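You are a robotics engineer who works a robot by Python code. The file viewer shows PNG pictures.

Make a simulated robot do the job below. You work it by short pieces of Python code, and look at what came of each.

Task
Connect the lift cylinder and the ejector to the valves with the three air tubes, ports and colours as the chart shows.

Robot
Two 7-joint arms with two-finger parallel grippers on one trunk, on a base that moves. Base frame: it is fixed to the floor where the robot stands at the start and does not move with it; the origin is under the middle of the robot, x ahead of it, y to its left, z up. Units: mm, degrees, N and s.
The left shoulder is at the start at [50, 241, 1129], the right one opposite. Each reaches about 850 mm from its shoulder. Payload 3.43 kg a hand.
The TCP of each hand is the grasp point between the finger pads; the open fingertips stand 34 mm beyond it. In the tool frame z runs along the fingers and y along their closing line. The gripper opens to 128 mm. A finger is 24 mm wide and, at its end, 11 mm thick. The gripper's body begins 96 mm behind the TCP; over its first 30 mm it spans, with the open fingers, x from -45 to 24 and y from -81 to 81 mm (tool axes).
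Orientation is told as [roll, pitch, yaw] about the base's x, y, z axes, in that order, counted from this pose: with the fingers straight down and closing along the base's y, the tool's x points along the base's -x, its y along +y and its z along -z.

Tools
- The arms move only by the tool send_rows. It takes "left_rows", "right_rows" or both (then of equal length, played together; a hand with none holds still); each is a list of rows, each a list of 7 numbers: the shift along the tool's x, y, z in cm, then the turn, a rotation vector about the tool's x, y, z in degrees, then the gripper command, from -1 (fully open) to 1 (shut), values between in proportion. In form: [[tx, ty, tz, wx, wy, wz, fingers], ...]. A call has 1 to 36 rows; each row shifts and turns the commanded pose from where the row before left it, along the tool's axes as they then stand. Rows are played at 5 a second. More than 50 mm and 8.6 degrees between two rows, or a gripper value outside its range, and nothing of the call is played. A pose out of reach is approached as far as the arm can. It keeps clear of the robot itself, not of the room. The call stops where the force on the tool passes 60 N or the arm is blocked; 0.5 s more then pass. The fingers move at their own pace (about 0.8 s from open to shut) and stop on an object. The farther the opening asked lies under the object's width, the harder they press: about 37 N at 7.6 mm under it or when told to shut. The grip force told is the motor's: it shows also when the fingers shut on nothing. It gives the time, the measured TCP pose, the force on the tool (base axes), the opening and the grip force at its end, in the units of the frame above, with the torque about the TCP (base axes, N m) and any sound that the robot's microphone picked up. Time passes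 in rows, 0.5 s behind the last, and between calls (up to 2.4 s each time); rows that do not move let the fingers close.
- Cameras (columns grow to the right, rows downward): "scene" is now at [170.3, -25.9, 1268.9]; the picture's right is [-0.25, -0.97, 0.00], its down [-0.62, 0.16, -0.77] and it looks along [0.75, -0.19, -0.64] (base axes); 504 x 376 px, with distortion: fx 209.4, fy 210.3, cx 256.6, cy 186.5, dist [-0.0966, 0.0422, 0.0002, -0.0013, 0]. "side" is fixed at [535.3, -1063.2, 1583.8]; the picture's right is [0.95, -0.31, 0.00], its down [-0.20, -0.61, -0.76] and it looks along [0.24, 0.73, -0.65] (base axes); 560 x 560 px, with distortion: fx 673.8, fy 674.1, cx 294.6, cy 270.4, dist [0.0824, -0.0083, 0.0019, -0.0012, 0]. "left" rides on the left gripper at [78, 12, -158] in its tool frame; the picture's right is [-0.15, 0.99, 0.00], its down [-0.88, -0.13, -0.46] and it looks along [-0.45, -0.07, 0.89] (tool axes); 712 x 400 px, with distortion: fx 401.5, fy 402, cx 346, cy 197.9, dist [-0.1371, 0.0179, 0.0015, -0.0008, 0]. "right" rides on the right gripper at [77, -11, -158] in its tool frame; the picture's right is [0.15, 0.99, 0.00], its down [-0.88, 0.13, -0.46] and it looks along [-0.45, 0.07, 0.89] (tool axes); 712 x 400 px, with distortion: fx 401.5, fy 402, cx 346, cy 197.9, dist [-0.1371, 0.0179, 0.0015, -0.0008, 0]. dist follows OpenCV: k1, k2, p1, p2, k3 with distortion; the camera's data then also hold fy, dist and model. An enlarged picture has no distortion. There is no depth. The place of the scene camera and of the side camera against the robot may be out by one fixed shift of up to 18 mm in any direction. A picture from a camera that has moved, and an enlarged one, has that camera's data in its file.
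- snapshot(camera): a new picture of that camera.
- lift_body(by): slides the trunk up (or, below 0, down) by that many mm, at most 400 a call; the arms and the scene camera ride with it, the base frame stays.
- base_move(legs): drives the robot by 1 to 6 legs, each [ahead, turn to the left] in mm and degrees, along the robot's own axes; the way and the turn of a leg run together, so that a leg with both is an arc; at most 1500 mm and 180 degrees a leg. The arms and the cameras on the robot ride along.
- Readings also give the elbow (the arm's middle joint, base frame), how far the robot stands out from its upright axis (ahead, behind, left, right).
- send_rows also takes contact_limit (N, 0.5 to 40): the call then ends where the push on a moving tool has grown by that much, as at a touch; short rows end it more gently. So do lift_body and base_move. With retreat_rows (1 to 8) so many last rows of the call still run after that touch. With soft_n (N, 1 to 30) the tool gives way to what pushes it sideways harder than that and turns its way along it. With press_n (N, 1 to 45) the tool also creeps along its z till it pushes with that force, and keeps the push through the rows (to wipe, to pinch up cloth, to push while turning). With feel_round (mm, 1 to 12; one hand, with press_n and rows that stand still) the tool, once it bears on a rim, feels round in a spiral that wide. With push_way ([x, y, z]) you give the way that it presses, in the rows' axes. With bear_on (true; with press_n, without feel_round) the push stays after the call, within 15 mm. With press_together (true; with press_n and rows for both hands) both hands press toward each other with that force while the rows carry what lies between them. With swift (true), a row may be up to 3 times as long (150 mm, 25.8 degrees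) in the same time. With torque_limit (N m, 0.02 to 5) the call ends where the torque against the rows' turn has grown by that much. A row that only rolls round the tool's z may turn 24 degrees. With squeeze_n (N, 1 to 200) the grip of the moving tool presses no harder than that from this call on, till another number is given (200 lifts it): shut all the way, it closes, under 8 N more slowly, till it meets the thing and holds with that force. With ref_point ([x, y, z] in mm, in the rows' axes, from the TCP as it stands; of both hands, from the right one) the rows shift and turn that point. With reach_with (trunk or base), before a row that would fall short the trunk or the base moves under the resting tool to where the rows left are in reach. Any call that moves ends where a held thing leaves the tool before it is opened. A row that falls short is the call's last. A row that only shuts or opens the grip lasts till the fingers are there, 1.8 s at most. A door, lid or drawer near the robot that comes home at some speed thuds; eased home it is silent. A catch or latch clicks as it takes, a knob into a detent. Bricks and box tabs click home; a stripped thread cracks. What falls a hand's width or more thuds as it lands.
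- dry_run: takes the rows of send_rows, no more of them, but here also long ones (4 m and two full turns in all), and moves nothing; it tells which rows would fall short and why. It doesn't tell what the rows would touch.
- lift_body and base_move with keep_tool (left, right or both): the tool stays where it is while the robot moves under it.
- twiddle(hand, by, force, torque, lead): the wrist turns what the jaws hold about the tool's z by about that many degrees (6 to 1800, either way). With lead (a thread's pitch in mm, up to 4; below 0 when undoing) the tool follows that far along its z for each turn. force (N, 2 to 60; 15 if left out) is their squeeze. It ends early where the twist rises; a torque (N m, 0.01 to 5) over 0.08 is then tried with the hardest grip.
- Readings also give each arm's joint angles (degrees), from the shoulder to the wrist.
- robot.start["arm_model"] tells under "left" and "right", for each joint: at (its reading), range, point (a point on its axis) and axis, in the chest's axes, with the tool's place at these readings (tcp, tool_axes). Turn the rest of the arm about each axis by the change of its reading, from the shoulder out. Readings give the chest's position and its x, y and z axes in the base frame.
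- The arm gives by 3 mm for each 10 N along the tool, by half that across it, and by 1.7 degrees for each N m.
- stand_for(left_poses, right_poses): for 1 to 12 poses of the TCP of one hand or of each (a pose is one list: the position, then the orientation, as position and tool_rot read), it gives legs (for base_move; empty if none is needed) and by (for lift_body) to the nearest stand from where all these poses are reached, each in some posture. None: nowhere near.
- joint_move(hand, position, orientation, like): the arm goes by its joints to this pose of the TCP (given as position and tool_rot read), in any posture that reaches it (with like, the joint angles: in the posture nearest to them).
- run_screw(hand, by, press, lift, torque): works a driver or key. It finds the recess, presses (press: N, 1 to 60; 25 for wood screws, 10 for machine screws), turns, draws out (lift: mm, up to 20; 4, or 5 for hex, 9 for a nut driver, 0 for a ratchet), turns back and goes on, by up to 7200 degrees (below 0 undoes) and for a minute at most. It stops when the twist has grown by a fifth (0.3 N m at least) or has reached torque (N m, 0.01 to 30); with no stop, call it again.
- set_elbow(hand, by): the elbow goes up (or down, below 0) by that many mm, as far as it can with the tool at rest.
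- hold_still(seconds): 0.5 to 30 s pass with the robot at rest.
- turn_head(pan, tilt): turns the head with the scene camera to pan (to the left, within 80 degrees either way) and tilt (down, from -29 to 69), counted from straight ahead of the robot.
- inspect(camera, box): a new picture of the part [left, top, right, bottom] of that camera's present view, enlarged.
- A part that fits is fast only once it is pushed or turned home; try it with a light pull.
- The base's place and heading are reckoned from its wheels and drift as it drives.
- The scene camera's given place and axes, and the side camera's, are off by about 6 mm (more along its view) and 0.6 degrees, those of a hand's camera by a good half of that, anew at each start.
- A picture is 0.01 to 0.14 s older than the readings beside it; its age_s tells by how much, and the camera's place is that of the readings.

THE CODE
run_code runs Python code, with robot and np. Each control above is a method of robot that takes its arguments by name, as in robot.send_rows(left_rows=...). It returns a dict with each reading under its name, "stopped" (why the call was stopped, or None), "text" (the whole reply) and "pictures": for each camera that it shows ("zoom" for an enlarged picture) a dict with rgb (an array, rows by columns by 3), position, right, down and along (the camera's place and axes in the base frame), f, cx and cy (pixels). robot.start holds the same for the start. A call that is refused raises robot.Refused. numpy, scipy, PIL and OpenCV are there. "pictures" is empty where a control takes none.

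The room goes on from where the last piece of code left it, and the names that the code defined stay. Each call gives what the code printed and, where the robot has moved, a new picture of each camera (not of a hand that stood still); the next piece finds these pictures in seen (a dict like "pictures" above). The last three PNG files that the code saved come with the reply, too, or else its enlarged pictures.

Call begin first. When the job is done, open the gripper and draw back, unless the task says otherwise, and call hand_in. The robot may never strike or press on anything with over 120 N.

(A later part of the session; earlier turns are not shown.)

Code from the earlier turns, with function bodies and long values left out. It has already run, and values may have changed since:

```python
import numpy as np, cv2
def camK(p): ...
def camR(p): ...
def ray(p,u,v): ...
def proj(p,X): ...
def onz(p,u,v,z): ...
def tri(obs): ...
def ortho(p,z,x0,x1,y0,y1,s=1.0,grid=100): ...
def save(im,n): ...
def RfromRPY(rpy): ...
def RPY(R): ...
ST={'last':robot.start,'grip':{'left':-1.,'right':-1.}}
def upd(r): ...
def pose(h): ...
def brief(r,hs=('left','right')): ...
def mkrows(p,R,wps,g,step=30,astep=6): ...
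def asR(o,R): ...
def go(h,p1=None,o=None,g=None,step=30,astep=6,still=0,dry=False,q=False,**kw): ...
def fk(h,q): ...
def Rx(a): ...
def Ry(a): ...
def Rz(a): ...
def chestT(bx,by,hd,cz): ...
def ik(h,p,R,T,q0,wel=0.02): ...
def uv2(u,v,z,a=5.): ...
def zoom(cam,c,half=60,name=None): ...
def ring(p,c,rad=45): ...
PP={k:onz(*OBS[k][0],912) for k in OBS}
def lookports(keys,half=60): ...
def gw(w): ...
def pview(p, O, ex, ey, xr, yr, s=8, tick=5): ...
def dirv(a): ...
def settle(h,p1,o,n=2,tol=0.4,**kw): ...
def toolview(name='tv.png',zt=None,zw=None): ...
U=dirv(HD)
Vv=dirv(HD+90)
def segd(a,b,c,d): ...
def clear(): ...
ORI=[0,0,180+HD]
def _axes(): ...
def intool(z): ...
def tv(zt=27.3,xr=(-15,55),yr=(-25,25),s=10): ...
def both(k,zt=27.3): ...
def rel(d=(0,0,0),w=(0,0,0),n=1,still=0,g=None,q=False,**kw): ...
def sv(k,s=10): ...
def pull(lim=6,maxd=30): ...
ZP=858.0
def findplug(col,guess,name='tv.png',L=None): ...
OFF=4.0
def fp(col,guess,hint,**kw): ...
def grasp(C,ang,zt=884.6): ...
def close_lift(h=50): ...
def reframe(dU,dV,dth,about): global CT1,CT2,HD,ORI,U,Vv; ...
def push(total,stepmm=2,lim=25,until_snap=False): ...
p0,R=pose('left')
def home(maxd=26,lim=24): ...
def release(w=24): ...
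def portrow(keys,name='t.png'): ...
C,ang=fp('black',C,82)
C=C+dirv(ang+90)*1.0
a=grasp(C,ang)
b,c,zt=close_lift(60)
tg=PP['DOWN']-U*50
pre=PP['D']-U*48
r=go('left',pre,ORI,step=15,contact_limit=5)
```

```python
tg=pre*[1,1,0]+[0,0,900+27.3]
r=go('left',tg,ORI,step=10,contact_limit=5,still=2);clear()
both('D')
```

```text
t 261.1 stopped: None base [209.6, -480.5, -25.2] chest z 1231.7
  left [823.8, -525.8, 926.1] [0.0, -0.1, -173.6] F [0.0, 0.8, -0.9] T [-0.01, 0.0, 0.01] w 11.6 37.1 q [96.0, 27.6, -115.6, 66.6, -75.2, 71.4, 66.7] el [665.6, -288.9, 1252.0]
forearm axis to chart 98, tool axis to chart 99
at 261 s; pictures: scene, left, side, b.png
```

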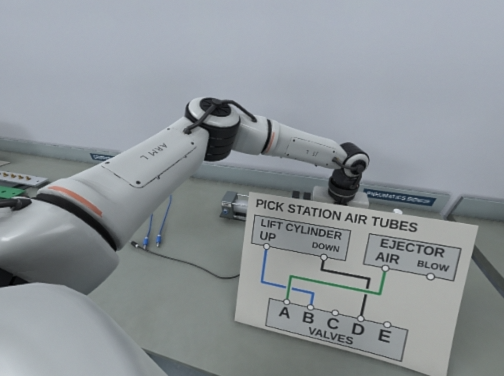

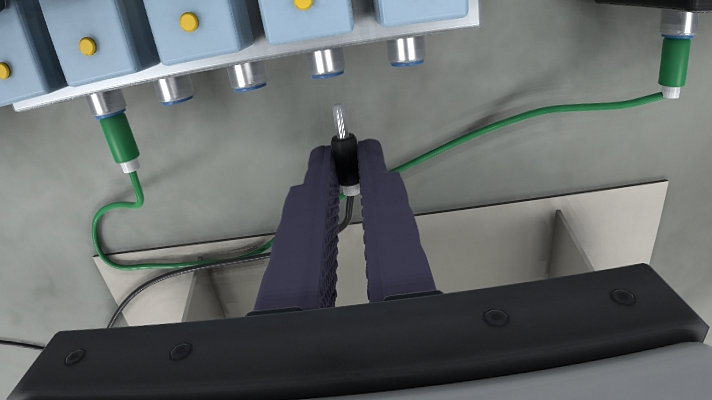

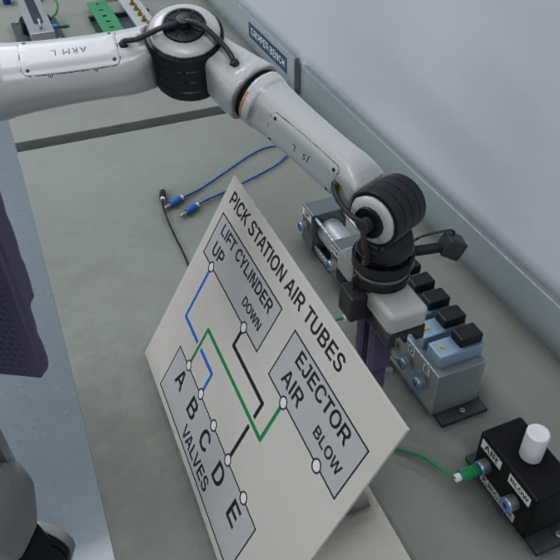

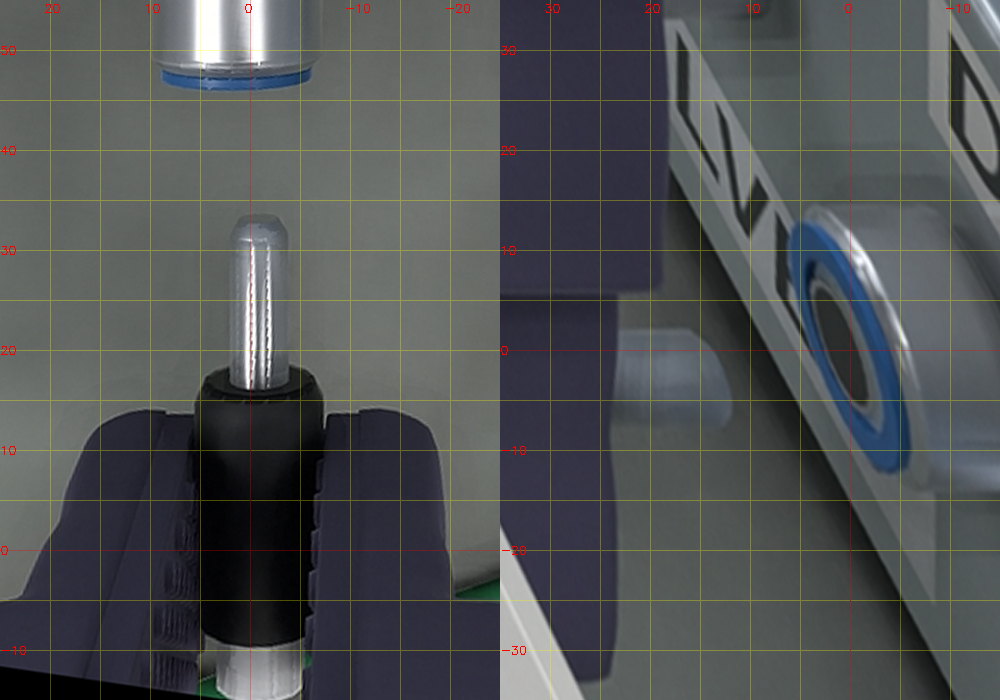

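```python
r=rel((9,-2.3,0),n=3,still=2,contact_limit=5)
both('D')
```

```text
t 262.4 stopped: None base [209.6, -480.5, -25.2] chest z 1231.7
  left [832.8, -522.7, 927.0] [0.1, -0.2, -173.6] F [-0.1, 0.5, 0.1] T [-0.02, 0.03, -0.03] w 11.6 37.0 q [95.5, 27.3, -115.3, 63.9, -74.8, 71.9, 64.6] el [665.6, -289.6, 1249.8]
at 262 s; pictures: scene, left, side, b.png
```

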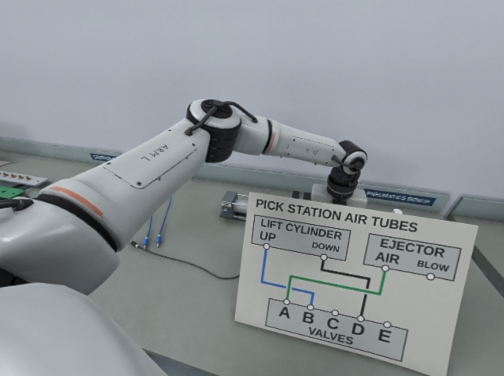

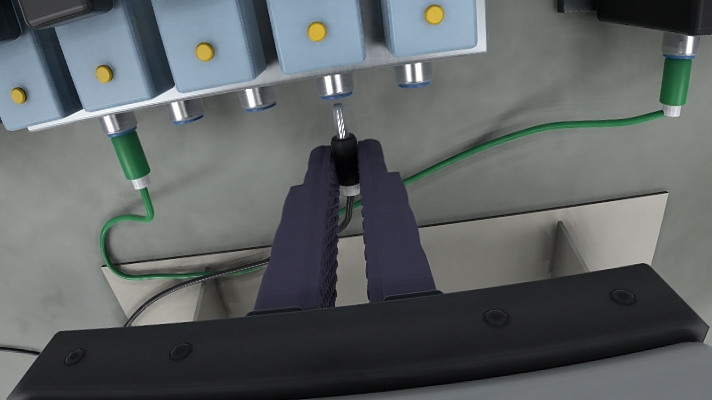

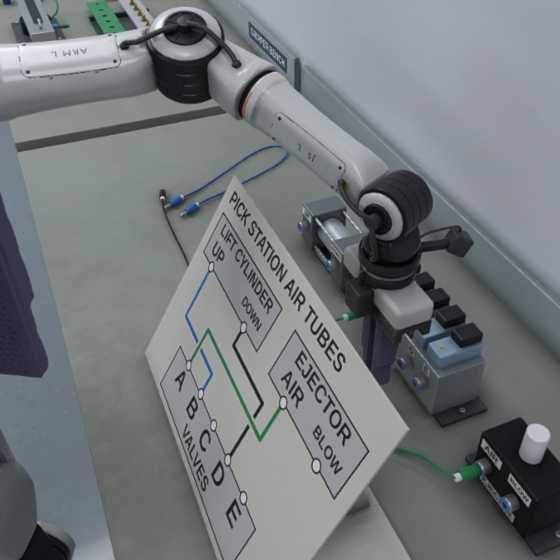

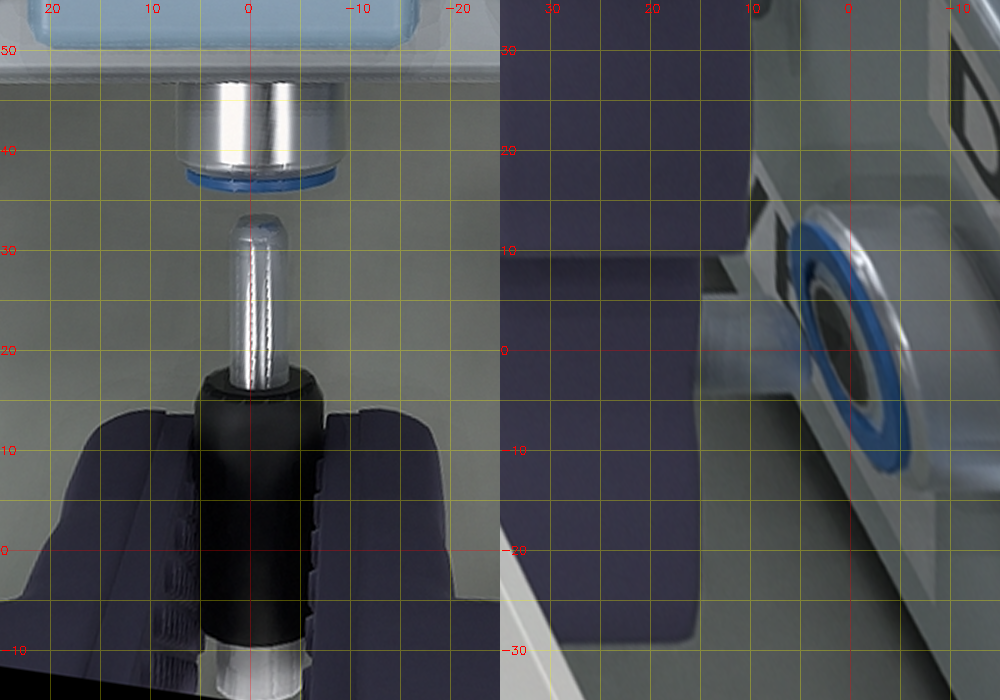

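```python
def insert(zt=27.3):
    global p0
    p0,R=pose('left')
    r=push(14,2,7)
    p,R=pose('left');mv=(R.T@(p-p0))[0];a=tv(zt)
    if mv<8.5: save(a,'b.png');print('did not enter');return False
    s=home();b=tv(zt)
    if s: pull()
    save(np.hstack([a,b,tv(zt)]),'b.png');return s
s=insert()
```

```text
cmd 2.0 moved [2.  0.1 0.1] F [ 1.  -0.4 -0.4] None None
cmd 4.0 moved [ 4.2  0.4 -0.3] F [ 0.4  0.3 -0.4] None None
cmd 6.0 moved [5.1 0.4 0.6] F [-0.5  0.5  0.7] None None
cmd 8.0 moved [ 9.  -1.8 -0.2] F [-0.3 -0.2 -0.5] None None
cmd 10.0 moved [ 8.  -1.   0.2] F [-2.1 -1.4 -1.2] None None
cmd 12.0 moved [9.8 0.6 0.1] F [-3.7 -1.  -0.5] None None
cmd 14.0 moved [12.1  0.1  0.4] F [-3.5 -1.2  0.2] None None
cmd 2.0 moved [13.5  0.4 -1.1] F [-3.2 -0.6  0.2] None None
cmd 4.0 moved [16.8  0.5 -0.3] F [-5.8 -1.8  0.5] None None
cmd 6.0 moved [15.8  1.1 -0.7] F [-9.1 -1.4 -1.5] None None
cmd 8.0 moved [17.   0.8 -0.8] F [-10.1  -1.   -2.4] None None
cmd 10.0 moved [17.5  0.8 -0.9] F [-12.8  -1.7  -1.5] None None
cmd 12.0 moved [22.7  0.3 -2. ] F [-11.2  -1.3  -2.5] None snap
cmd 14.0 moved [22.9  0.4 -2.2] F [-12.6  -1.7  -3.1] None None
cmd 16.0 moved [23.1  0.4 -2.5] F [-17.1  -4.2  -2.1] None None
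cmd -3.0 moved [22.9  0.3 -2.1] F [-11.4  -1.8  -1.3] None
cmd -6.0 moved [22.7  0.2 -1.8] F [-6.6 -1.9 -1.2] None
cmd -9.0 moved [22.5  0.3 -1.5] F [-1.   0.8  0.6] None
cmd -10.5 moved [22.4  0.3 -1.5] F [1.6 0.4 0.5] None
cmd -12.0 moved [22.3  0.1 -1.3] F [5.1 1.5 0.8] None
cmd -13.5 moved [22.2  0.1 -1.1] F [8.2 1.4 1.3] None
at 279 s; pictures: scene, left, side, b.png
```

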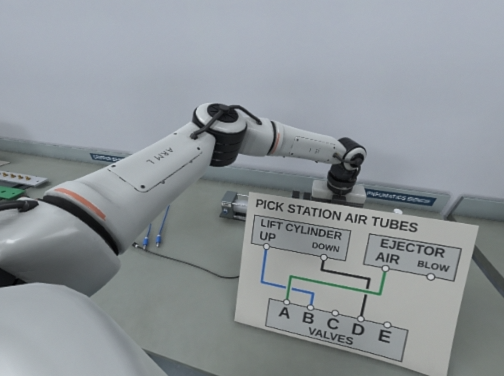

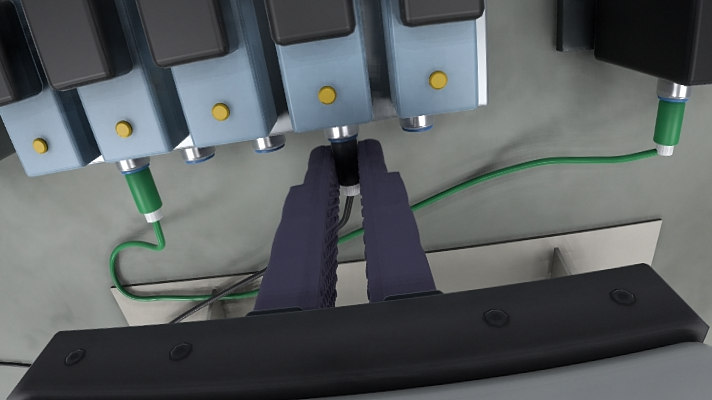

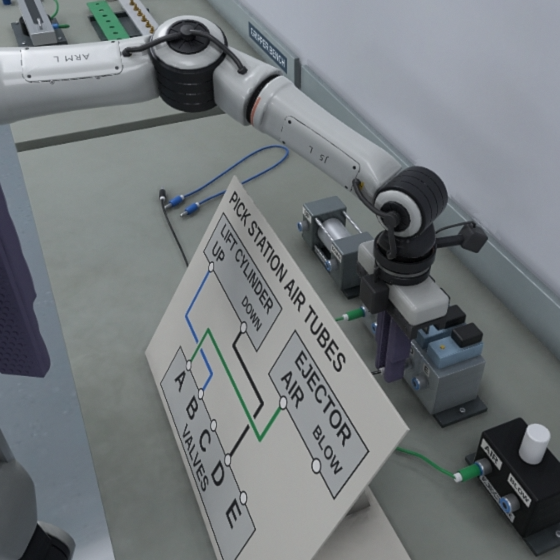

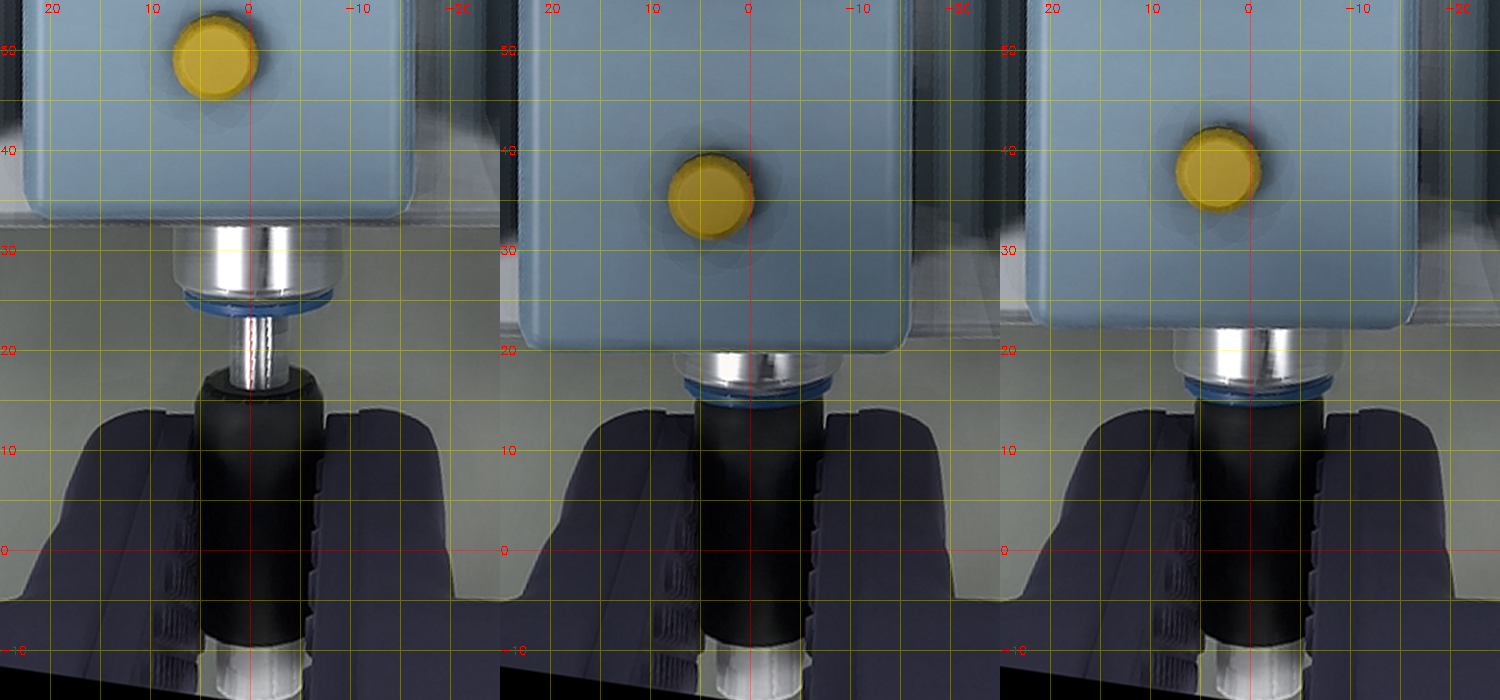

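```python
release(24)
tg=PP['DOWN']-U*55;tg[2]=1030
r=go('left',tg,ORI,step=25,q=True);clear()
zA=zoom('side',(375,345),60,'zs.png')
r=go('left',[700,-150,1030],[0,0,220],step=25)
r=go('left',[640,20,980],[0,0,250],step=25,g=gw(50))
```

```text
t 281.2 stopped: None base [209.6, -480.5, -25.2] chest z 1231.6
  left [855.2, -520.3, 928.3] [0.0, -0.2, -173.2] F [0.5, -0.1, 0.3] T [-0.01, -0.02, 0.03] w 24.3 0.1 q [93.9, 25.1, -114.3, 56.3, -73.9, 73.5, 60.0] el [665.6, -302.7, 1243.9]
t 284.9 stopped: None base [209.6, -480.5, -25.2] chest z 1231.6
  left [851.4, -521.5, 1009.2] [0.0, -0.1, -173.8] F [0.1, 1.2, -0.1] T [-0.01, 0.0, -0.02] w 24.3 0.1 q [102.7, 26.3, -113.8, 59.3, -70.6, 80.7, 60.3] el [661.1, -292.6, 1285.2]
forearm axis to chart 160, tool axis to chart 126
forearm axis to chart 179, tool axis to chart 94
t 289.2 stopped: None base [209.6, -480.5, -25.2] chest z 1228.7
  left [698.6, -149.2, 1031.2] [-0.3, 0.0, -140.0] F [-0.8, 0.5, 0.7] T [0.01, 0.01, 0.01] w 24.3 0.1 q [125.4, 102.1, -112.6, 113.1, -91.8, 104.2, 77.2] el [456.5, 8.1, 1197.4]
t 291.4 stopped: None base [209.6, -480.5, -25.2] chest z 1231.5
  left [640.5, 20.6, 979.9] [0.2, 0.1, -110.0] F [1.1, 0.1, -0.2] T [0.01, 0.0, 0.0] w 49.7 0.0 q [106.9, 122.9, -99.3, 102.1, -97.9, 96.5, 74.6] el [341.9, 23.1, 1184.8]
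at 291 s; pictures: scene, left, side, zs.png
```

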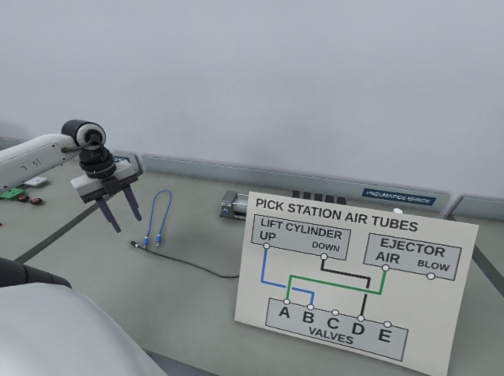

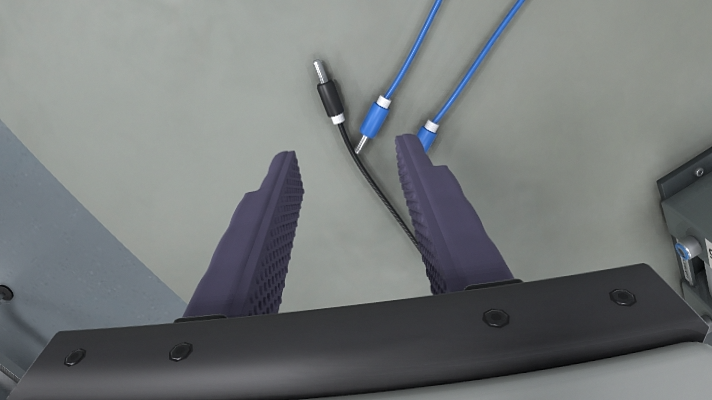

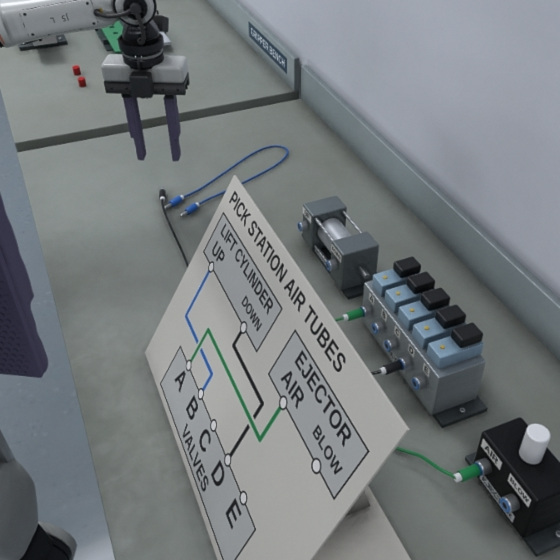

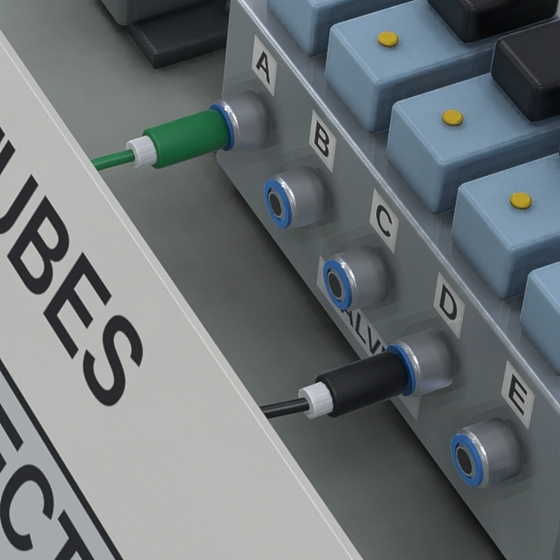

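```python
C,ang=fp('black',onz(seen['left'],330,99,ZP),80,name='tv0.png')
tg=C-dirv(ang)*OFF;tg[2]=935
r=go('left',tg,[0,0,ang+180],g=gw(22),step=15,still=1)
C,ang=fp('black',C,80,name='tv0.png')
def foot(C,ang,w,name='tv.png'):
    L=robot.snapshot(camera='left')['pictures']['left'];z=zoom('left',proj(L,C)[0],140)
    im=pview(z,C,dirv(ang),dirv(ang+90),(-45,40),(-40,40),8)
    for sg in (1,-1):
        cv2.rectangle(im,(int((40-sg*w/2)*8),int((40-(12-OFF))*8)),(int((40-sg*(w/2+11))*8),int((40+12+OFF)*8)),(255,0,255),1)
    save(im,name)
foot(C,ang,22)
```

```text
black centre [639.3  36.  858. ] dir 81.5 len 26.3 wid 15.1
t 292.6 stopped: None base [209.6, -480.5, -25.2] chest z 1231.7
  left [637.9, 31.5, 936.0] [-0.2, -0.1, -98.7] F [0.4, 0.2, 0.0] T [-0.01, -0.01, 0.01] w 21.4 0.0 q [109.8, 123.7, -108.0, 98.7, -100.8, 90.6, 83.0] el [340.2, 21.3, 1173.9]
black centre [638.   35.7 858. ] dir 81.6 len 27.0 wid 15.3
at 293 s; pictures: scene, left, side, tv0.png, tv.png
```

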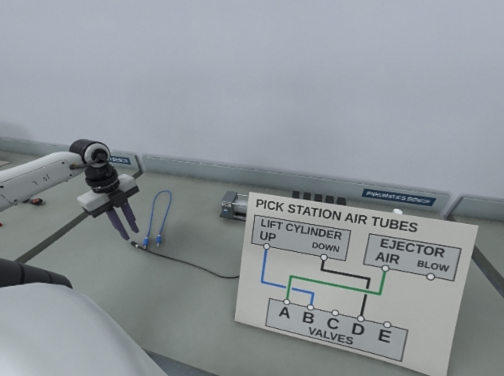

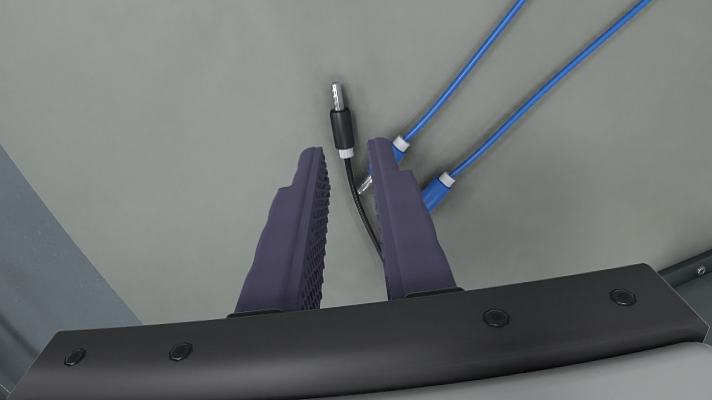

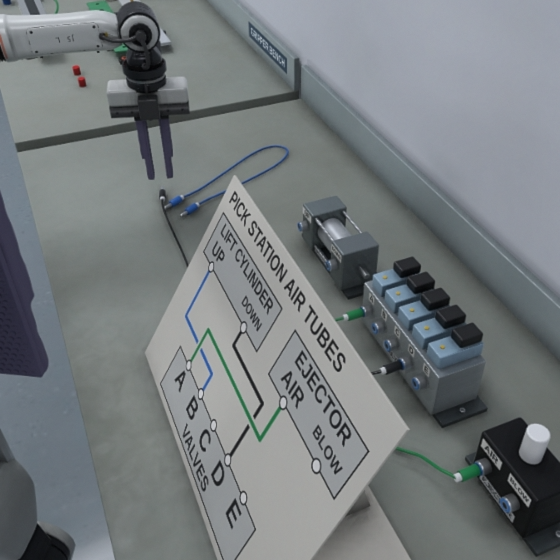

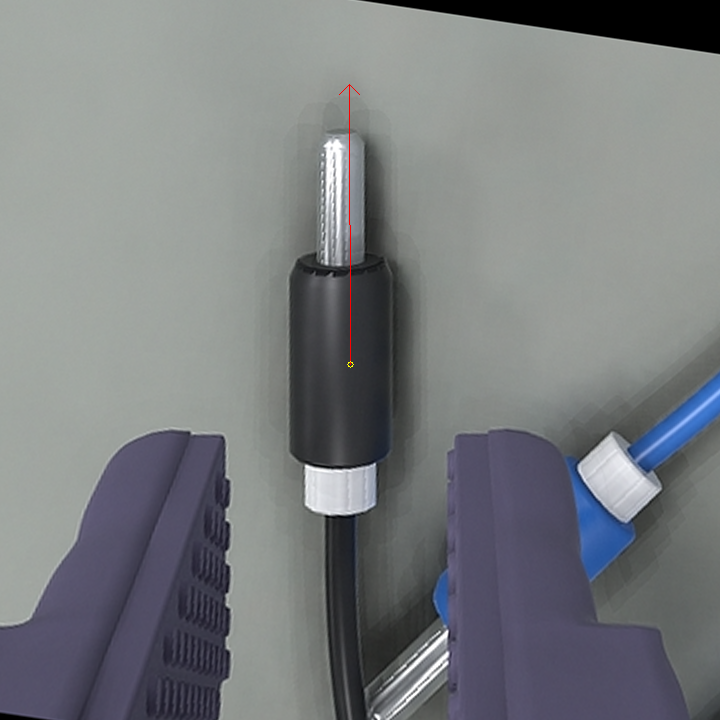

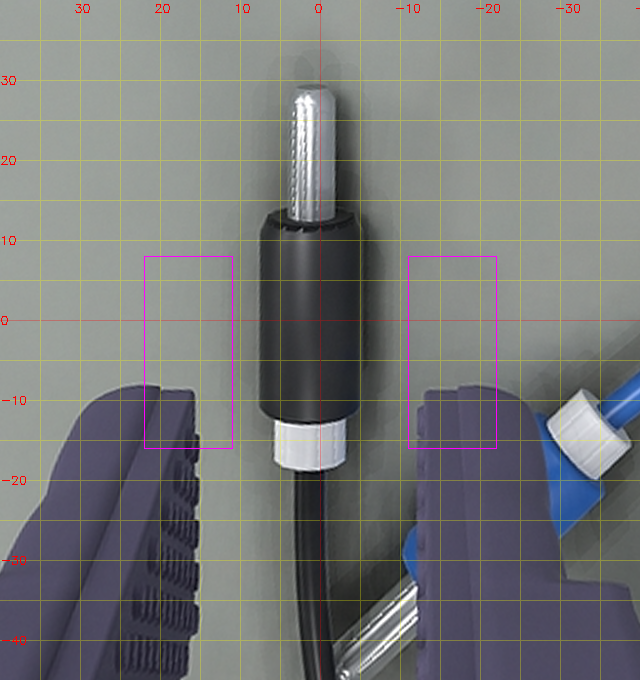

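```python
r=rel(g=gw(17),still=1,q=True);r=rel(g=gw(20.5),still=2,q=True)
C2=C+dirv(ang+90)*2.2+dirv(ang)*0.5
tg=C2-dirv(ang)*OFF;tg[2]=903
r=go('left',tg,[0,0,ang+180],step=8,still=2)
save(tv(pose('left')[0][2]-857.5,xr=(-20,50)),'b.png')
```

```text
t 295.6 stopped: None base [209.6, -480.5, -25.2] chest z 1231.6
  left [636.2, 33.1, 902.1] [0.2, 0.0, -98.2] F [-0.1, 0.3, 0.2] T [-0.03, 0.03, -0.03] w 20.5 0.0 q [109.4, 124.1, -113.6, 97.8, -101.7, 84.2, 83.4] el [337.8, 21.7, 1171.4]
at 296 s; pictures: scene, left, side, b.png
```

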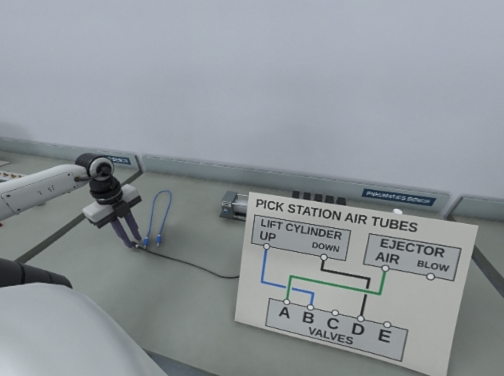

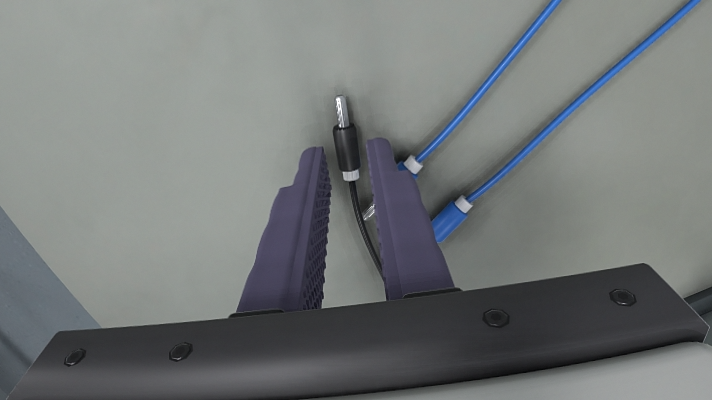

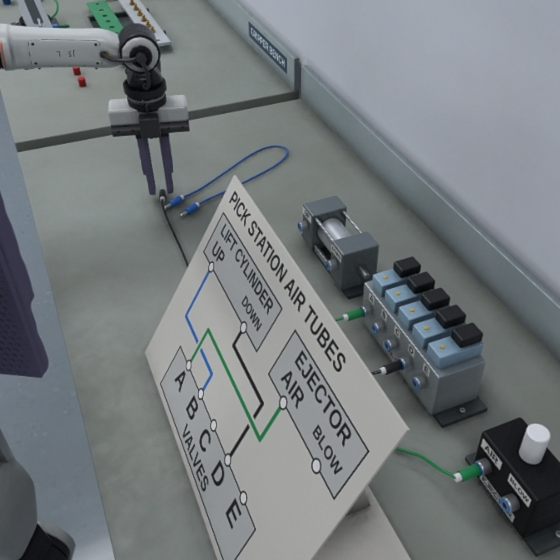

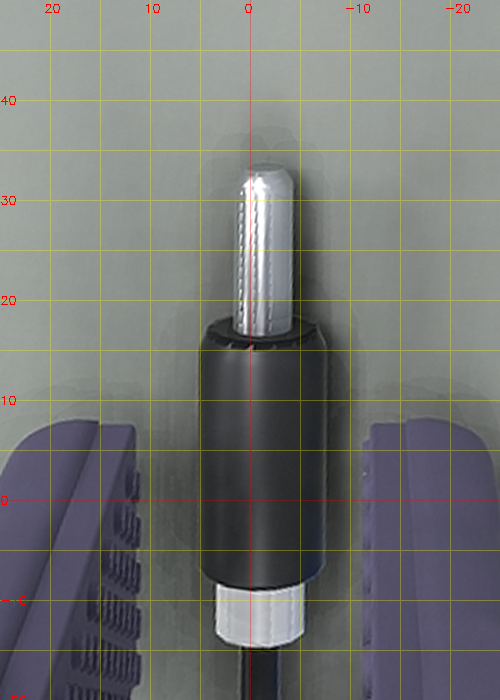

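```python
dz=pose('left')[0][2]-884.3
r=rel((0,-0.6,dz),n=8,still=2,contact_limit=3)
save(tv(),'b.png')
```

```text
t 297.8 stopped: None base [209.6, -480.5, -25.2] chest z 1231.6
  left [636.6, 32.3, 885.8] [0.2, 0.0, -98.2] F [-0.2, 0.4, 1.0] T [0.0, 0.0, 0.02] w 20.5 0.1 q [110.8, 124.0, -117.2, 96.8, -102.7, 81.8, 83.3] el [340.5, 21.8, 1169.0]
at 298 s; pictures: scene, left, side, b.png
```

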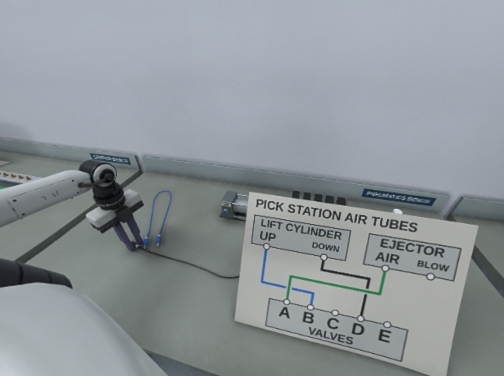

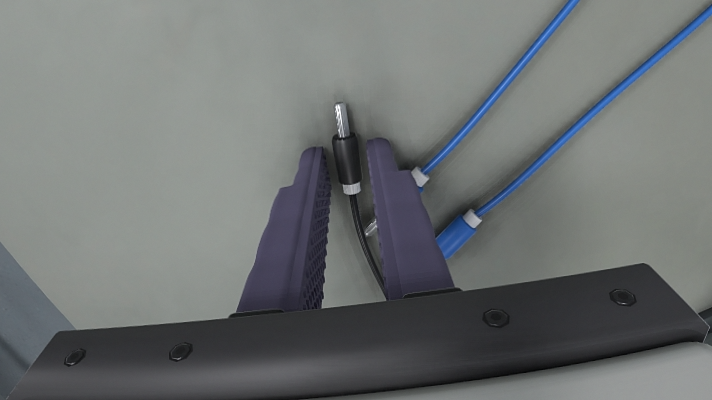

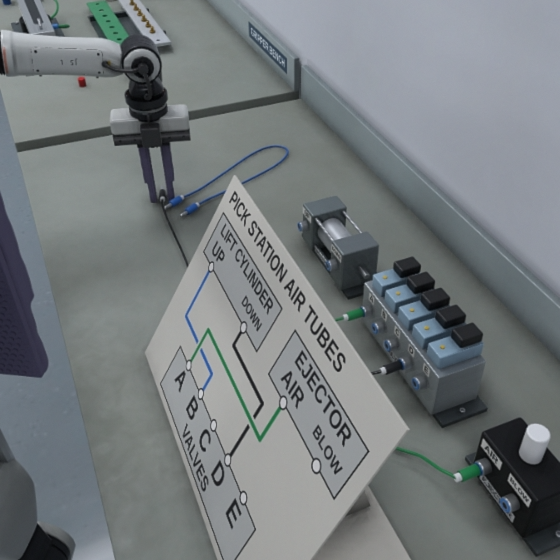

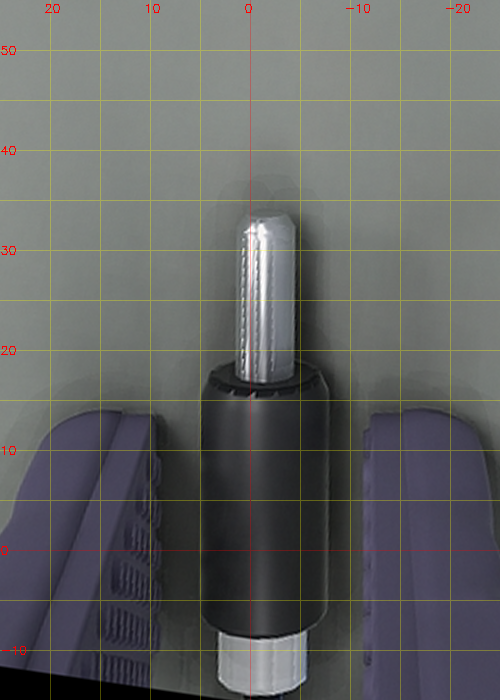

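```python
r=rel((0,0,0.6),still=2,contact_limit=3)
r=rel(g=1.0,still=4,squeeze_n=40);b=tv();zt=pose('left')[0][2]-856.4;print(zt)
r=rel((0,-10,-6),n=3,q=True)
r=rel((0,0,-70),n=5,still=1);save(np.hstack([b,tv()]),'b.png')
r=go('left',[720,-90,1020],[0,0,225],step=15,q=True)
pre=PP['DOWN']-U*48;pre[2]=990
r=go('left',pre+Vv*80-U*10+[0,0,15],ORI,step=15,q=True)
r=go('left',pre,ORI,step=12,contact_limit=6);clear()
```

```text
t 298.6 stopped: None base [209.6, -480.5, -25.2] chest z 1231.6
  left [634.9, 32.3, 884.4] [0.2, 0.0, -98.2] F [0.6, 0.3, 0.1] T [0.0, 0.01, 0.04] w 20.5 0.0 q [110.8, 124.0, -117.3, 96.7, -102.7, 81.6, 83.3] el [340.5, 21.8, 1169.0]
t 300.2 stopped: None base [209.6, -480.5, -25.2] chest z 1231.6
  left [634.9, 32.2, 884.4] [0.2, 0.0, -98.2] F [-0.1, 0.7, 0.2] T [0.0, -0.03, -0.02] w 11.1 36.7 q [110.8, 124.0, -117.4, 96.7, -102.7, 81.6, 83.3] el [340.5, 21.8, 1169.0]
28.0
t 302.7 stopped: None base [209.6, -480.5, -25.2] chest z 1231.0
  left [626.3, 32.7, 961.0] [0.2, -0.1, -98.2] F [-0.5, -0.4, -0.2] T [0.0, 0.01, 0.0] w 11.1 37.1 q [107.4, 125.8, -101.9, 101.5, -99.4, 94.1, 83.3] el [327.7, 22.3, 1180.6]
t 311.7 stopped: None base [209.6, -480.5, -25.2] chest z 1232.9
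  left [798.0, -305.9, 989.0] [0.2, 0.1, -173.6] F [0.4, -0.1, -0.5] T [0.01, -0.01, -0.02] w 11.1 37.0 q [102.7, 68.0, -107.4, 95.2, -85.8, 83.8, 57.7] el [592.5, -85.2, 1252.9]
forearm axis to chart 149, tool axis to chart 101
at 312 s; pictures: scene, left, side, b.png
```

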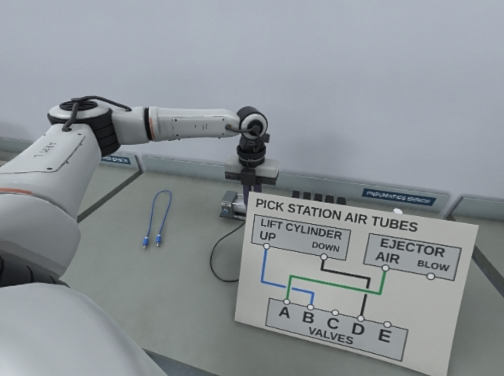

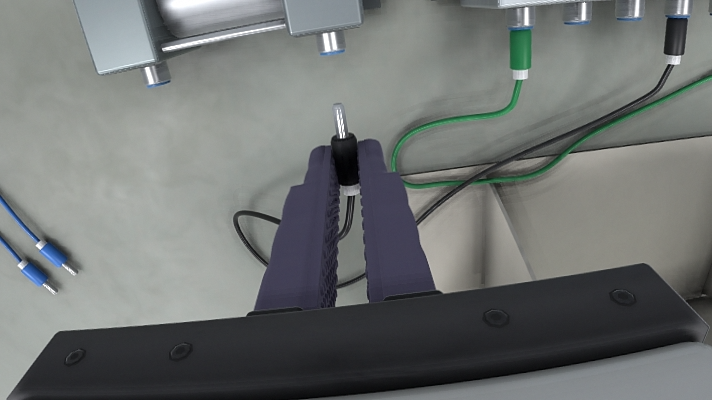

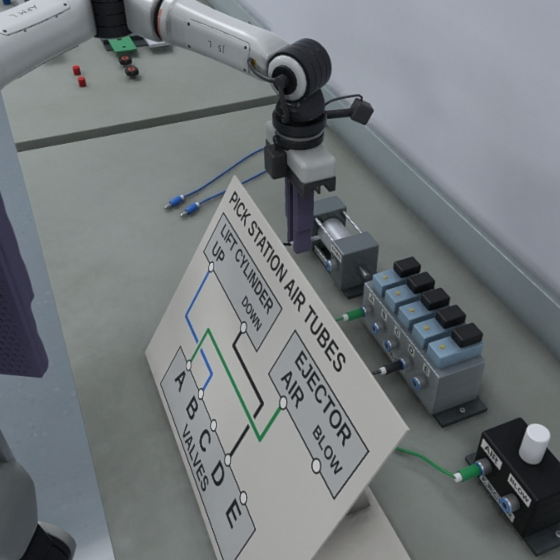

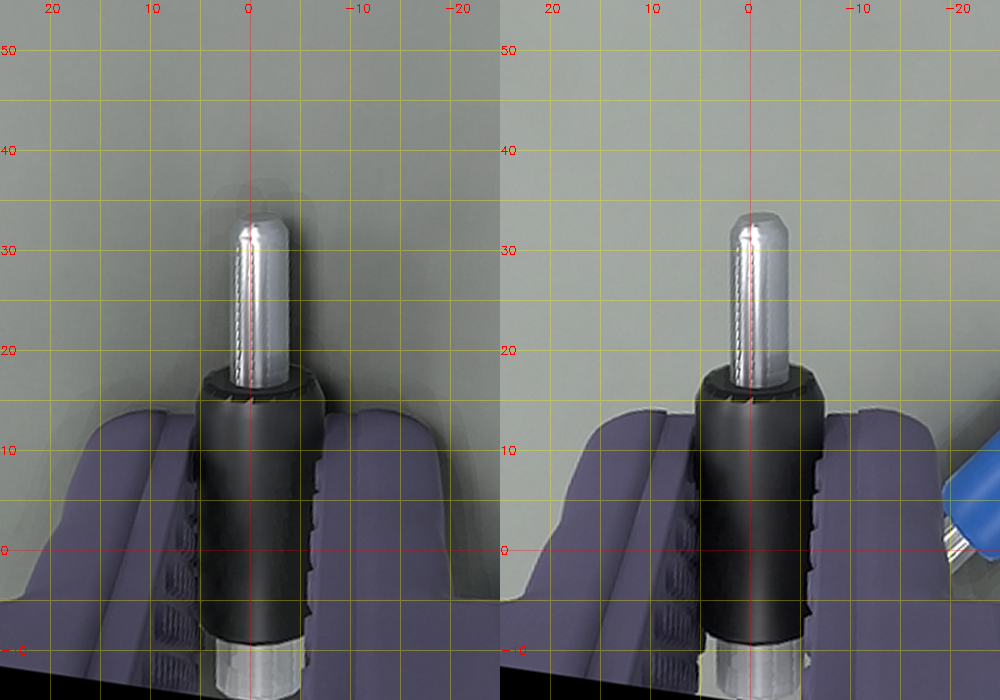

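```python
zs=zoom('side',(300,250),45,'zs.png')
tg=pre*[1,1,0]+[0,0,900+28]
r=go('left',tg,ORI,step=10,contact_limit=5,still=2);clear()
both('DOWN',28)
```

```text
t 314.8 stopped: None base [209.6, -480.5, -25.2] chest z 1232.9
  left [799.4, -306.7, 927.8] [-0.3, 0.0, -173.5] F [0.1, -0.1, -0.6] T [-0.02, 0.01, 0.0] w 11.1 36.8 q [95.3, 66.1, -109.2, 93.2, -88.7, 75.8, 57.9] el [602.6, -95.0, 1236.6]
forearm axis to chart 111, tool axis to chart 102
at 315 s; pictures: scene, left, side, zs.png, b.png
```

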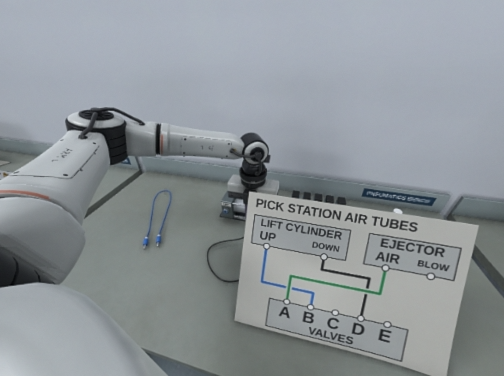

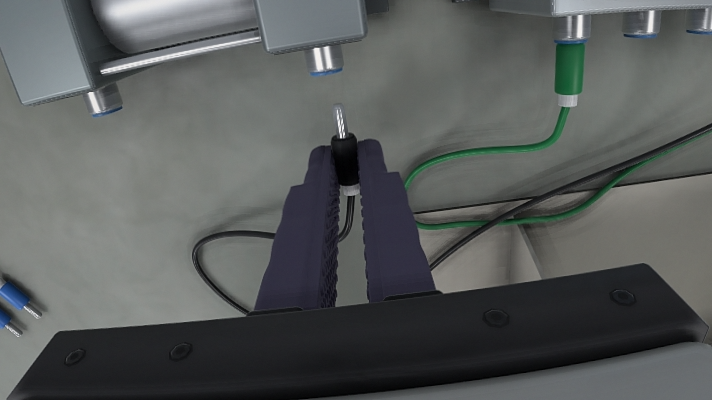

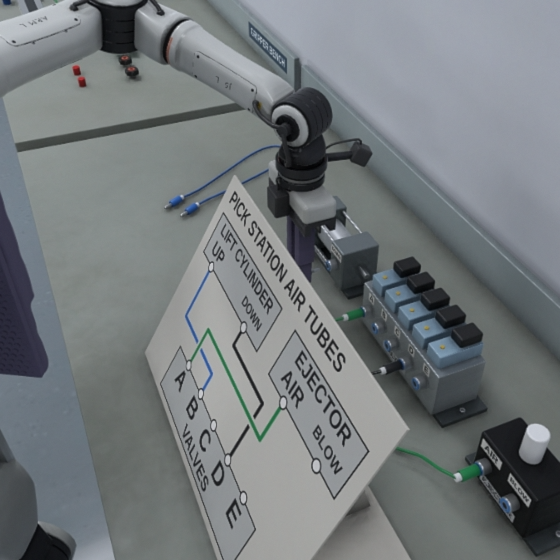

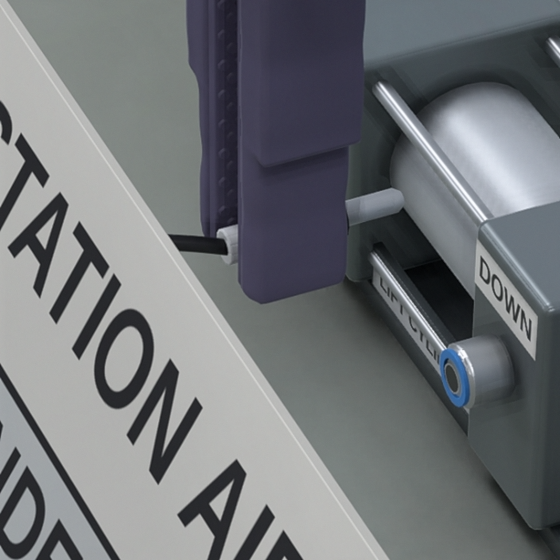

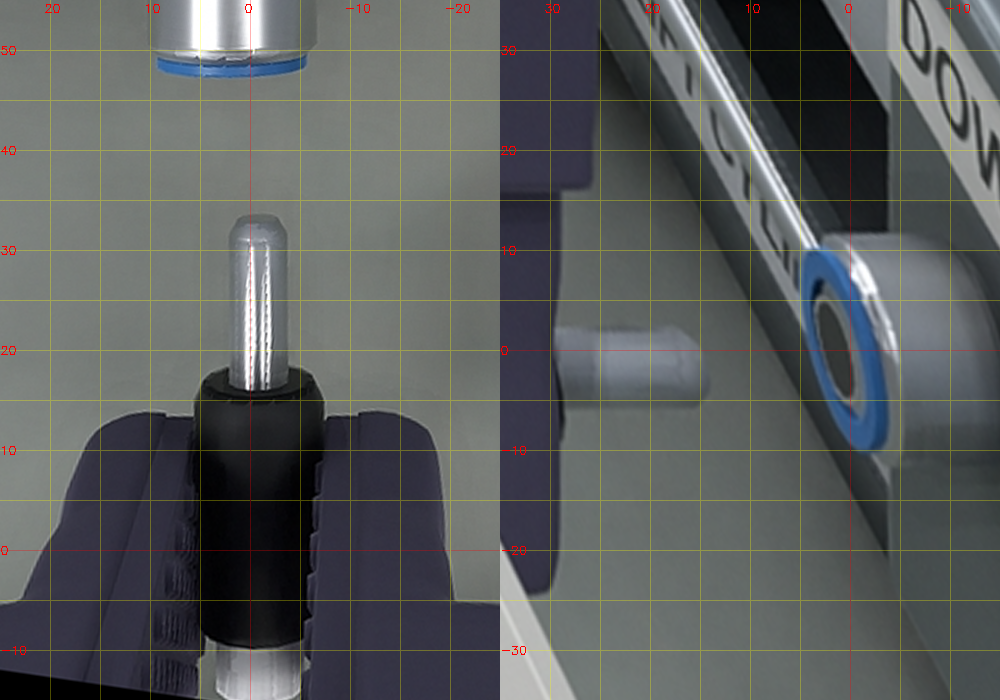

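```python
r=rel((11,-2.6,0.5),n=4,still=2,contact_limit=5)
both('DOWN',28)
```

```text
t 316.1 stopped: None base [209.6, -480.5, -25.2] chest z 1232.9
  left [809.1, -304.2, 927.9] [-0.3, 0.0, -173.5] F [-0.2, -0.2, 0.1] T [0.01, -0.03, 0.0] w 11.1 36.9 q [94.9, 65.3, -108.9, 90.1, -88.0, 75.8, 55.6] el [602.0, -99.4, 1241.0]
at 316 s; pictures: scene, left, side, b.png
```

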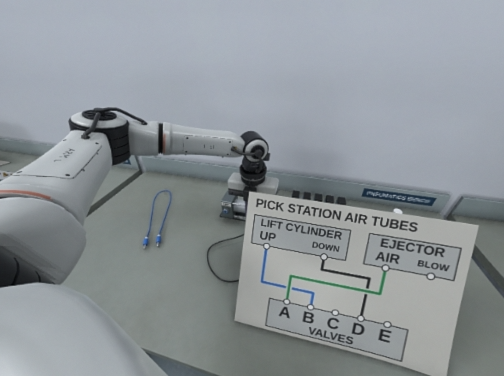

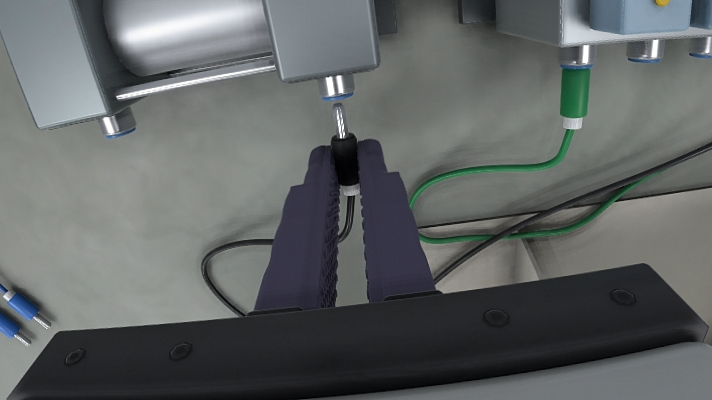

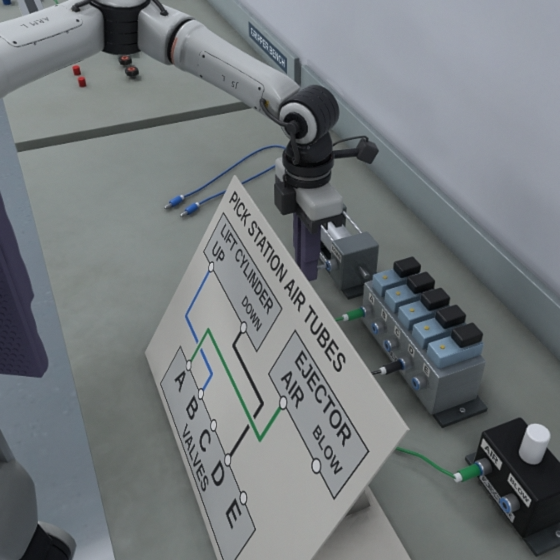

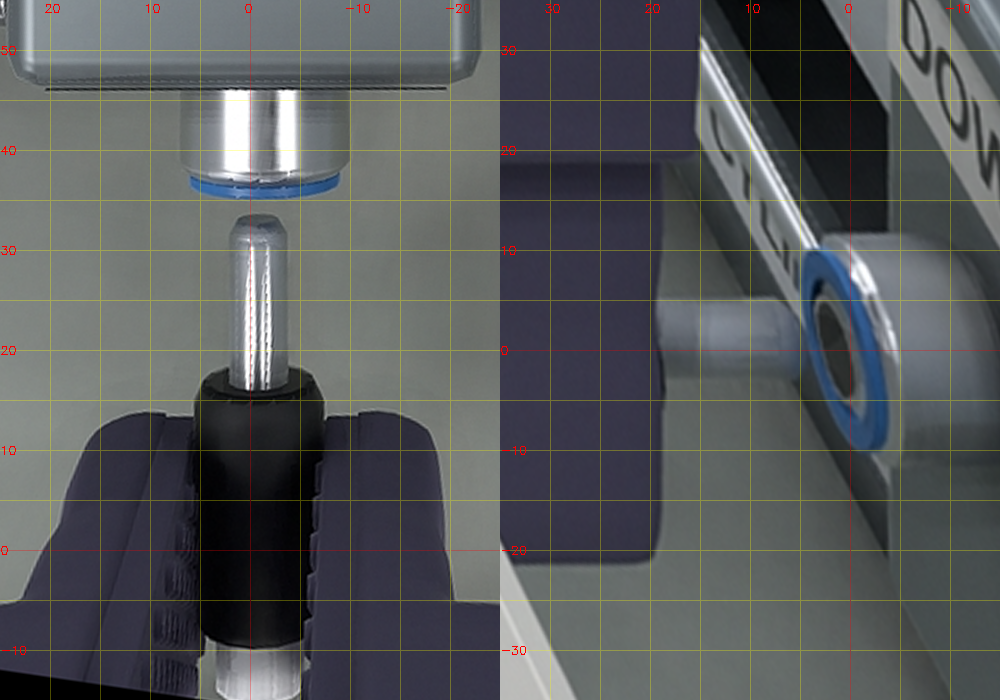

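```python
r=rel((0,0.4,0.4),still=1,q=True)
s=insert(28)
```

```text
cmd 2.0 moved [1.8 0.5 0.2] F [-0.1  0.5  0.2] None None
cmd 4.0 moved [3.8 0.4 0.6] F [-0.9  0.3 -0.2] None None
cmd 6.0 moved [ 6.  -0.1  0.5] F [-0.1 -0.4 -0.9] None None
cmd 8.0 moved [ 7.3  0.5 -0.1] F [-1.3 -0.7 -0.3] None None
cmd 10.0 moved [ 8.1 -0.4 -0. ] F [-3.5 -1.  -1.6] None None
cmd 12.0 moved [10.7  0.7 -0.6] F [-3.5 -1.2 -1.2] None None
cmd 14.0 moved [12.5 -0.2 -0.9] F [-2.9  0.1 -0.3] None None
cmd 2.0 moved [13.9 -0.4 -0.6] F [-4.9 -0.4 -0.9] None None
cmd 4.0 moved [14.7 -0.8 -0.8] F [-7.3  0.9  0.6] None None
cmd 6.0 moved [14.9  0.1 -1.5] F [-10.3   0.8   0. ] None None
cmd 8.0 moved [15.4 -0.2 -1.5] F [-12.8  -1.1  -1.6] None None
cmd 10.0 moved [19.   1.2 -1.2] F [-10.2   0.3  -1. ] None snap
cmd 12.0 moved [20.4  0.9 -1.5] F [-12.8  -0.8  -1.6] None None
cmd 14.0 moved [20.5  0.9 -1.6] F [-15.   -0.6  -2. ] None None
cmd -3.0 moved [20.3  0.9 -1.3] F [-8.8  0.8 -0.2] None
cmd -6.0 moved [20.1  0.9 -1. ] F [-4.7  0.2  0.1] None
cmd -9.0 moved [19.9  0.9 -0.6] F [ 1.4 -0.2  1.1] None
cmd -10.5 moved [19.7 -0.5 -0. ] F [4.6 0.9 0.9] None
cmd -12.0 moved [19.5 -0.5  0.2] F [8.5 1.2 0.4] None
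at 332 s; pictures: scene, left, side, b.png
```

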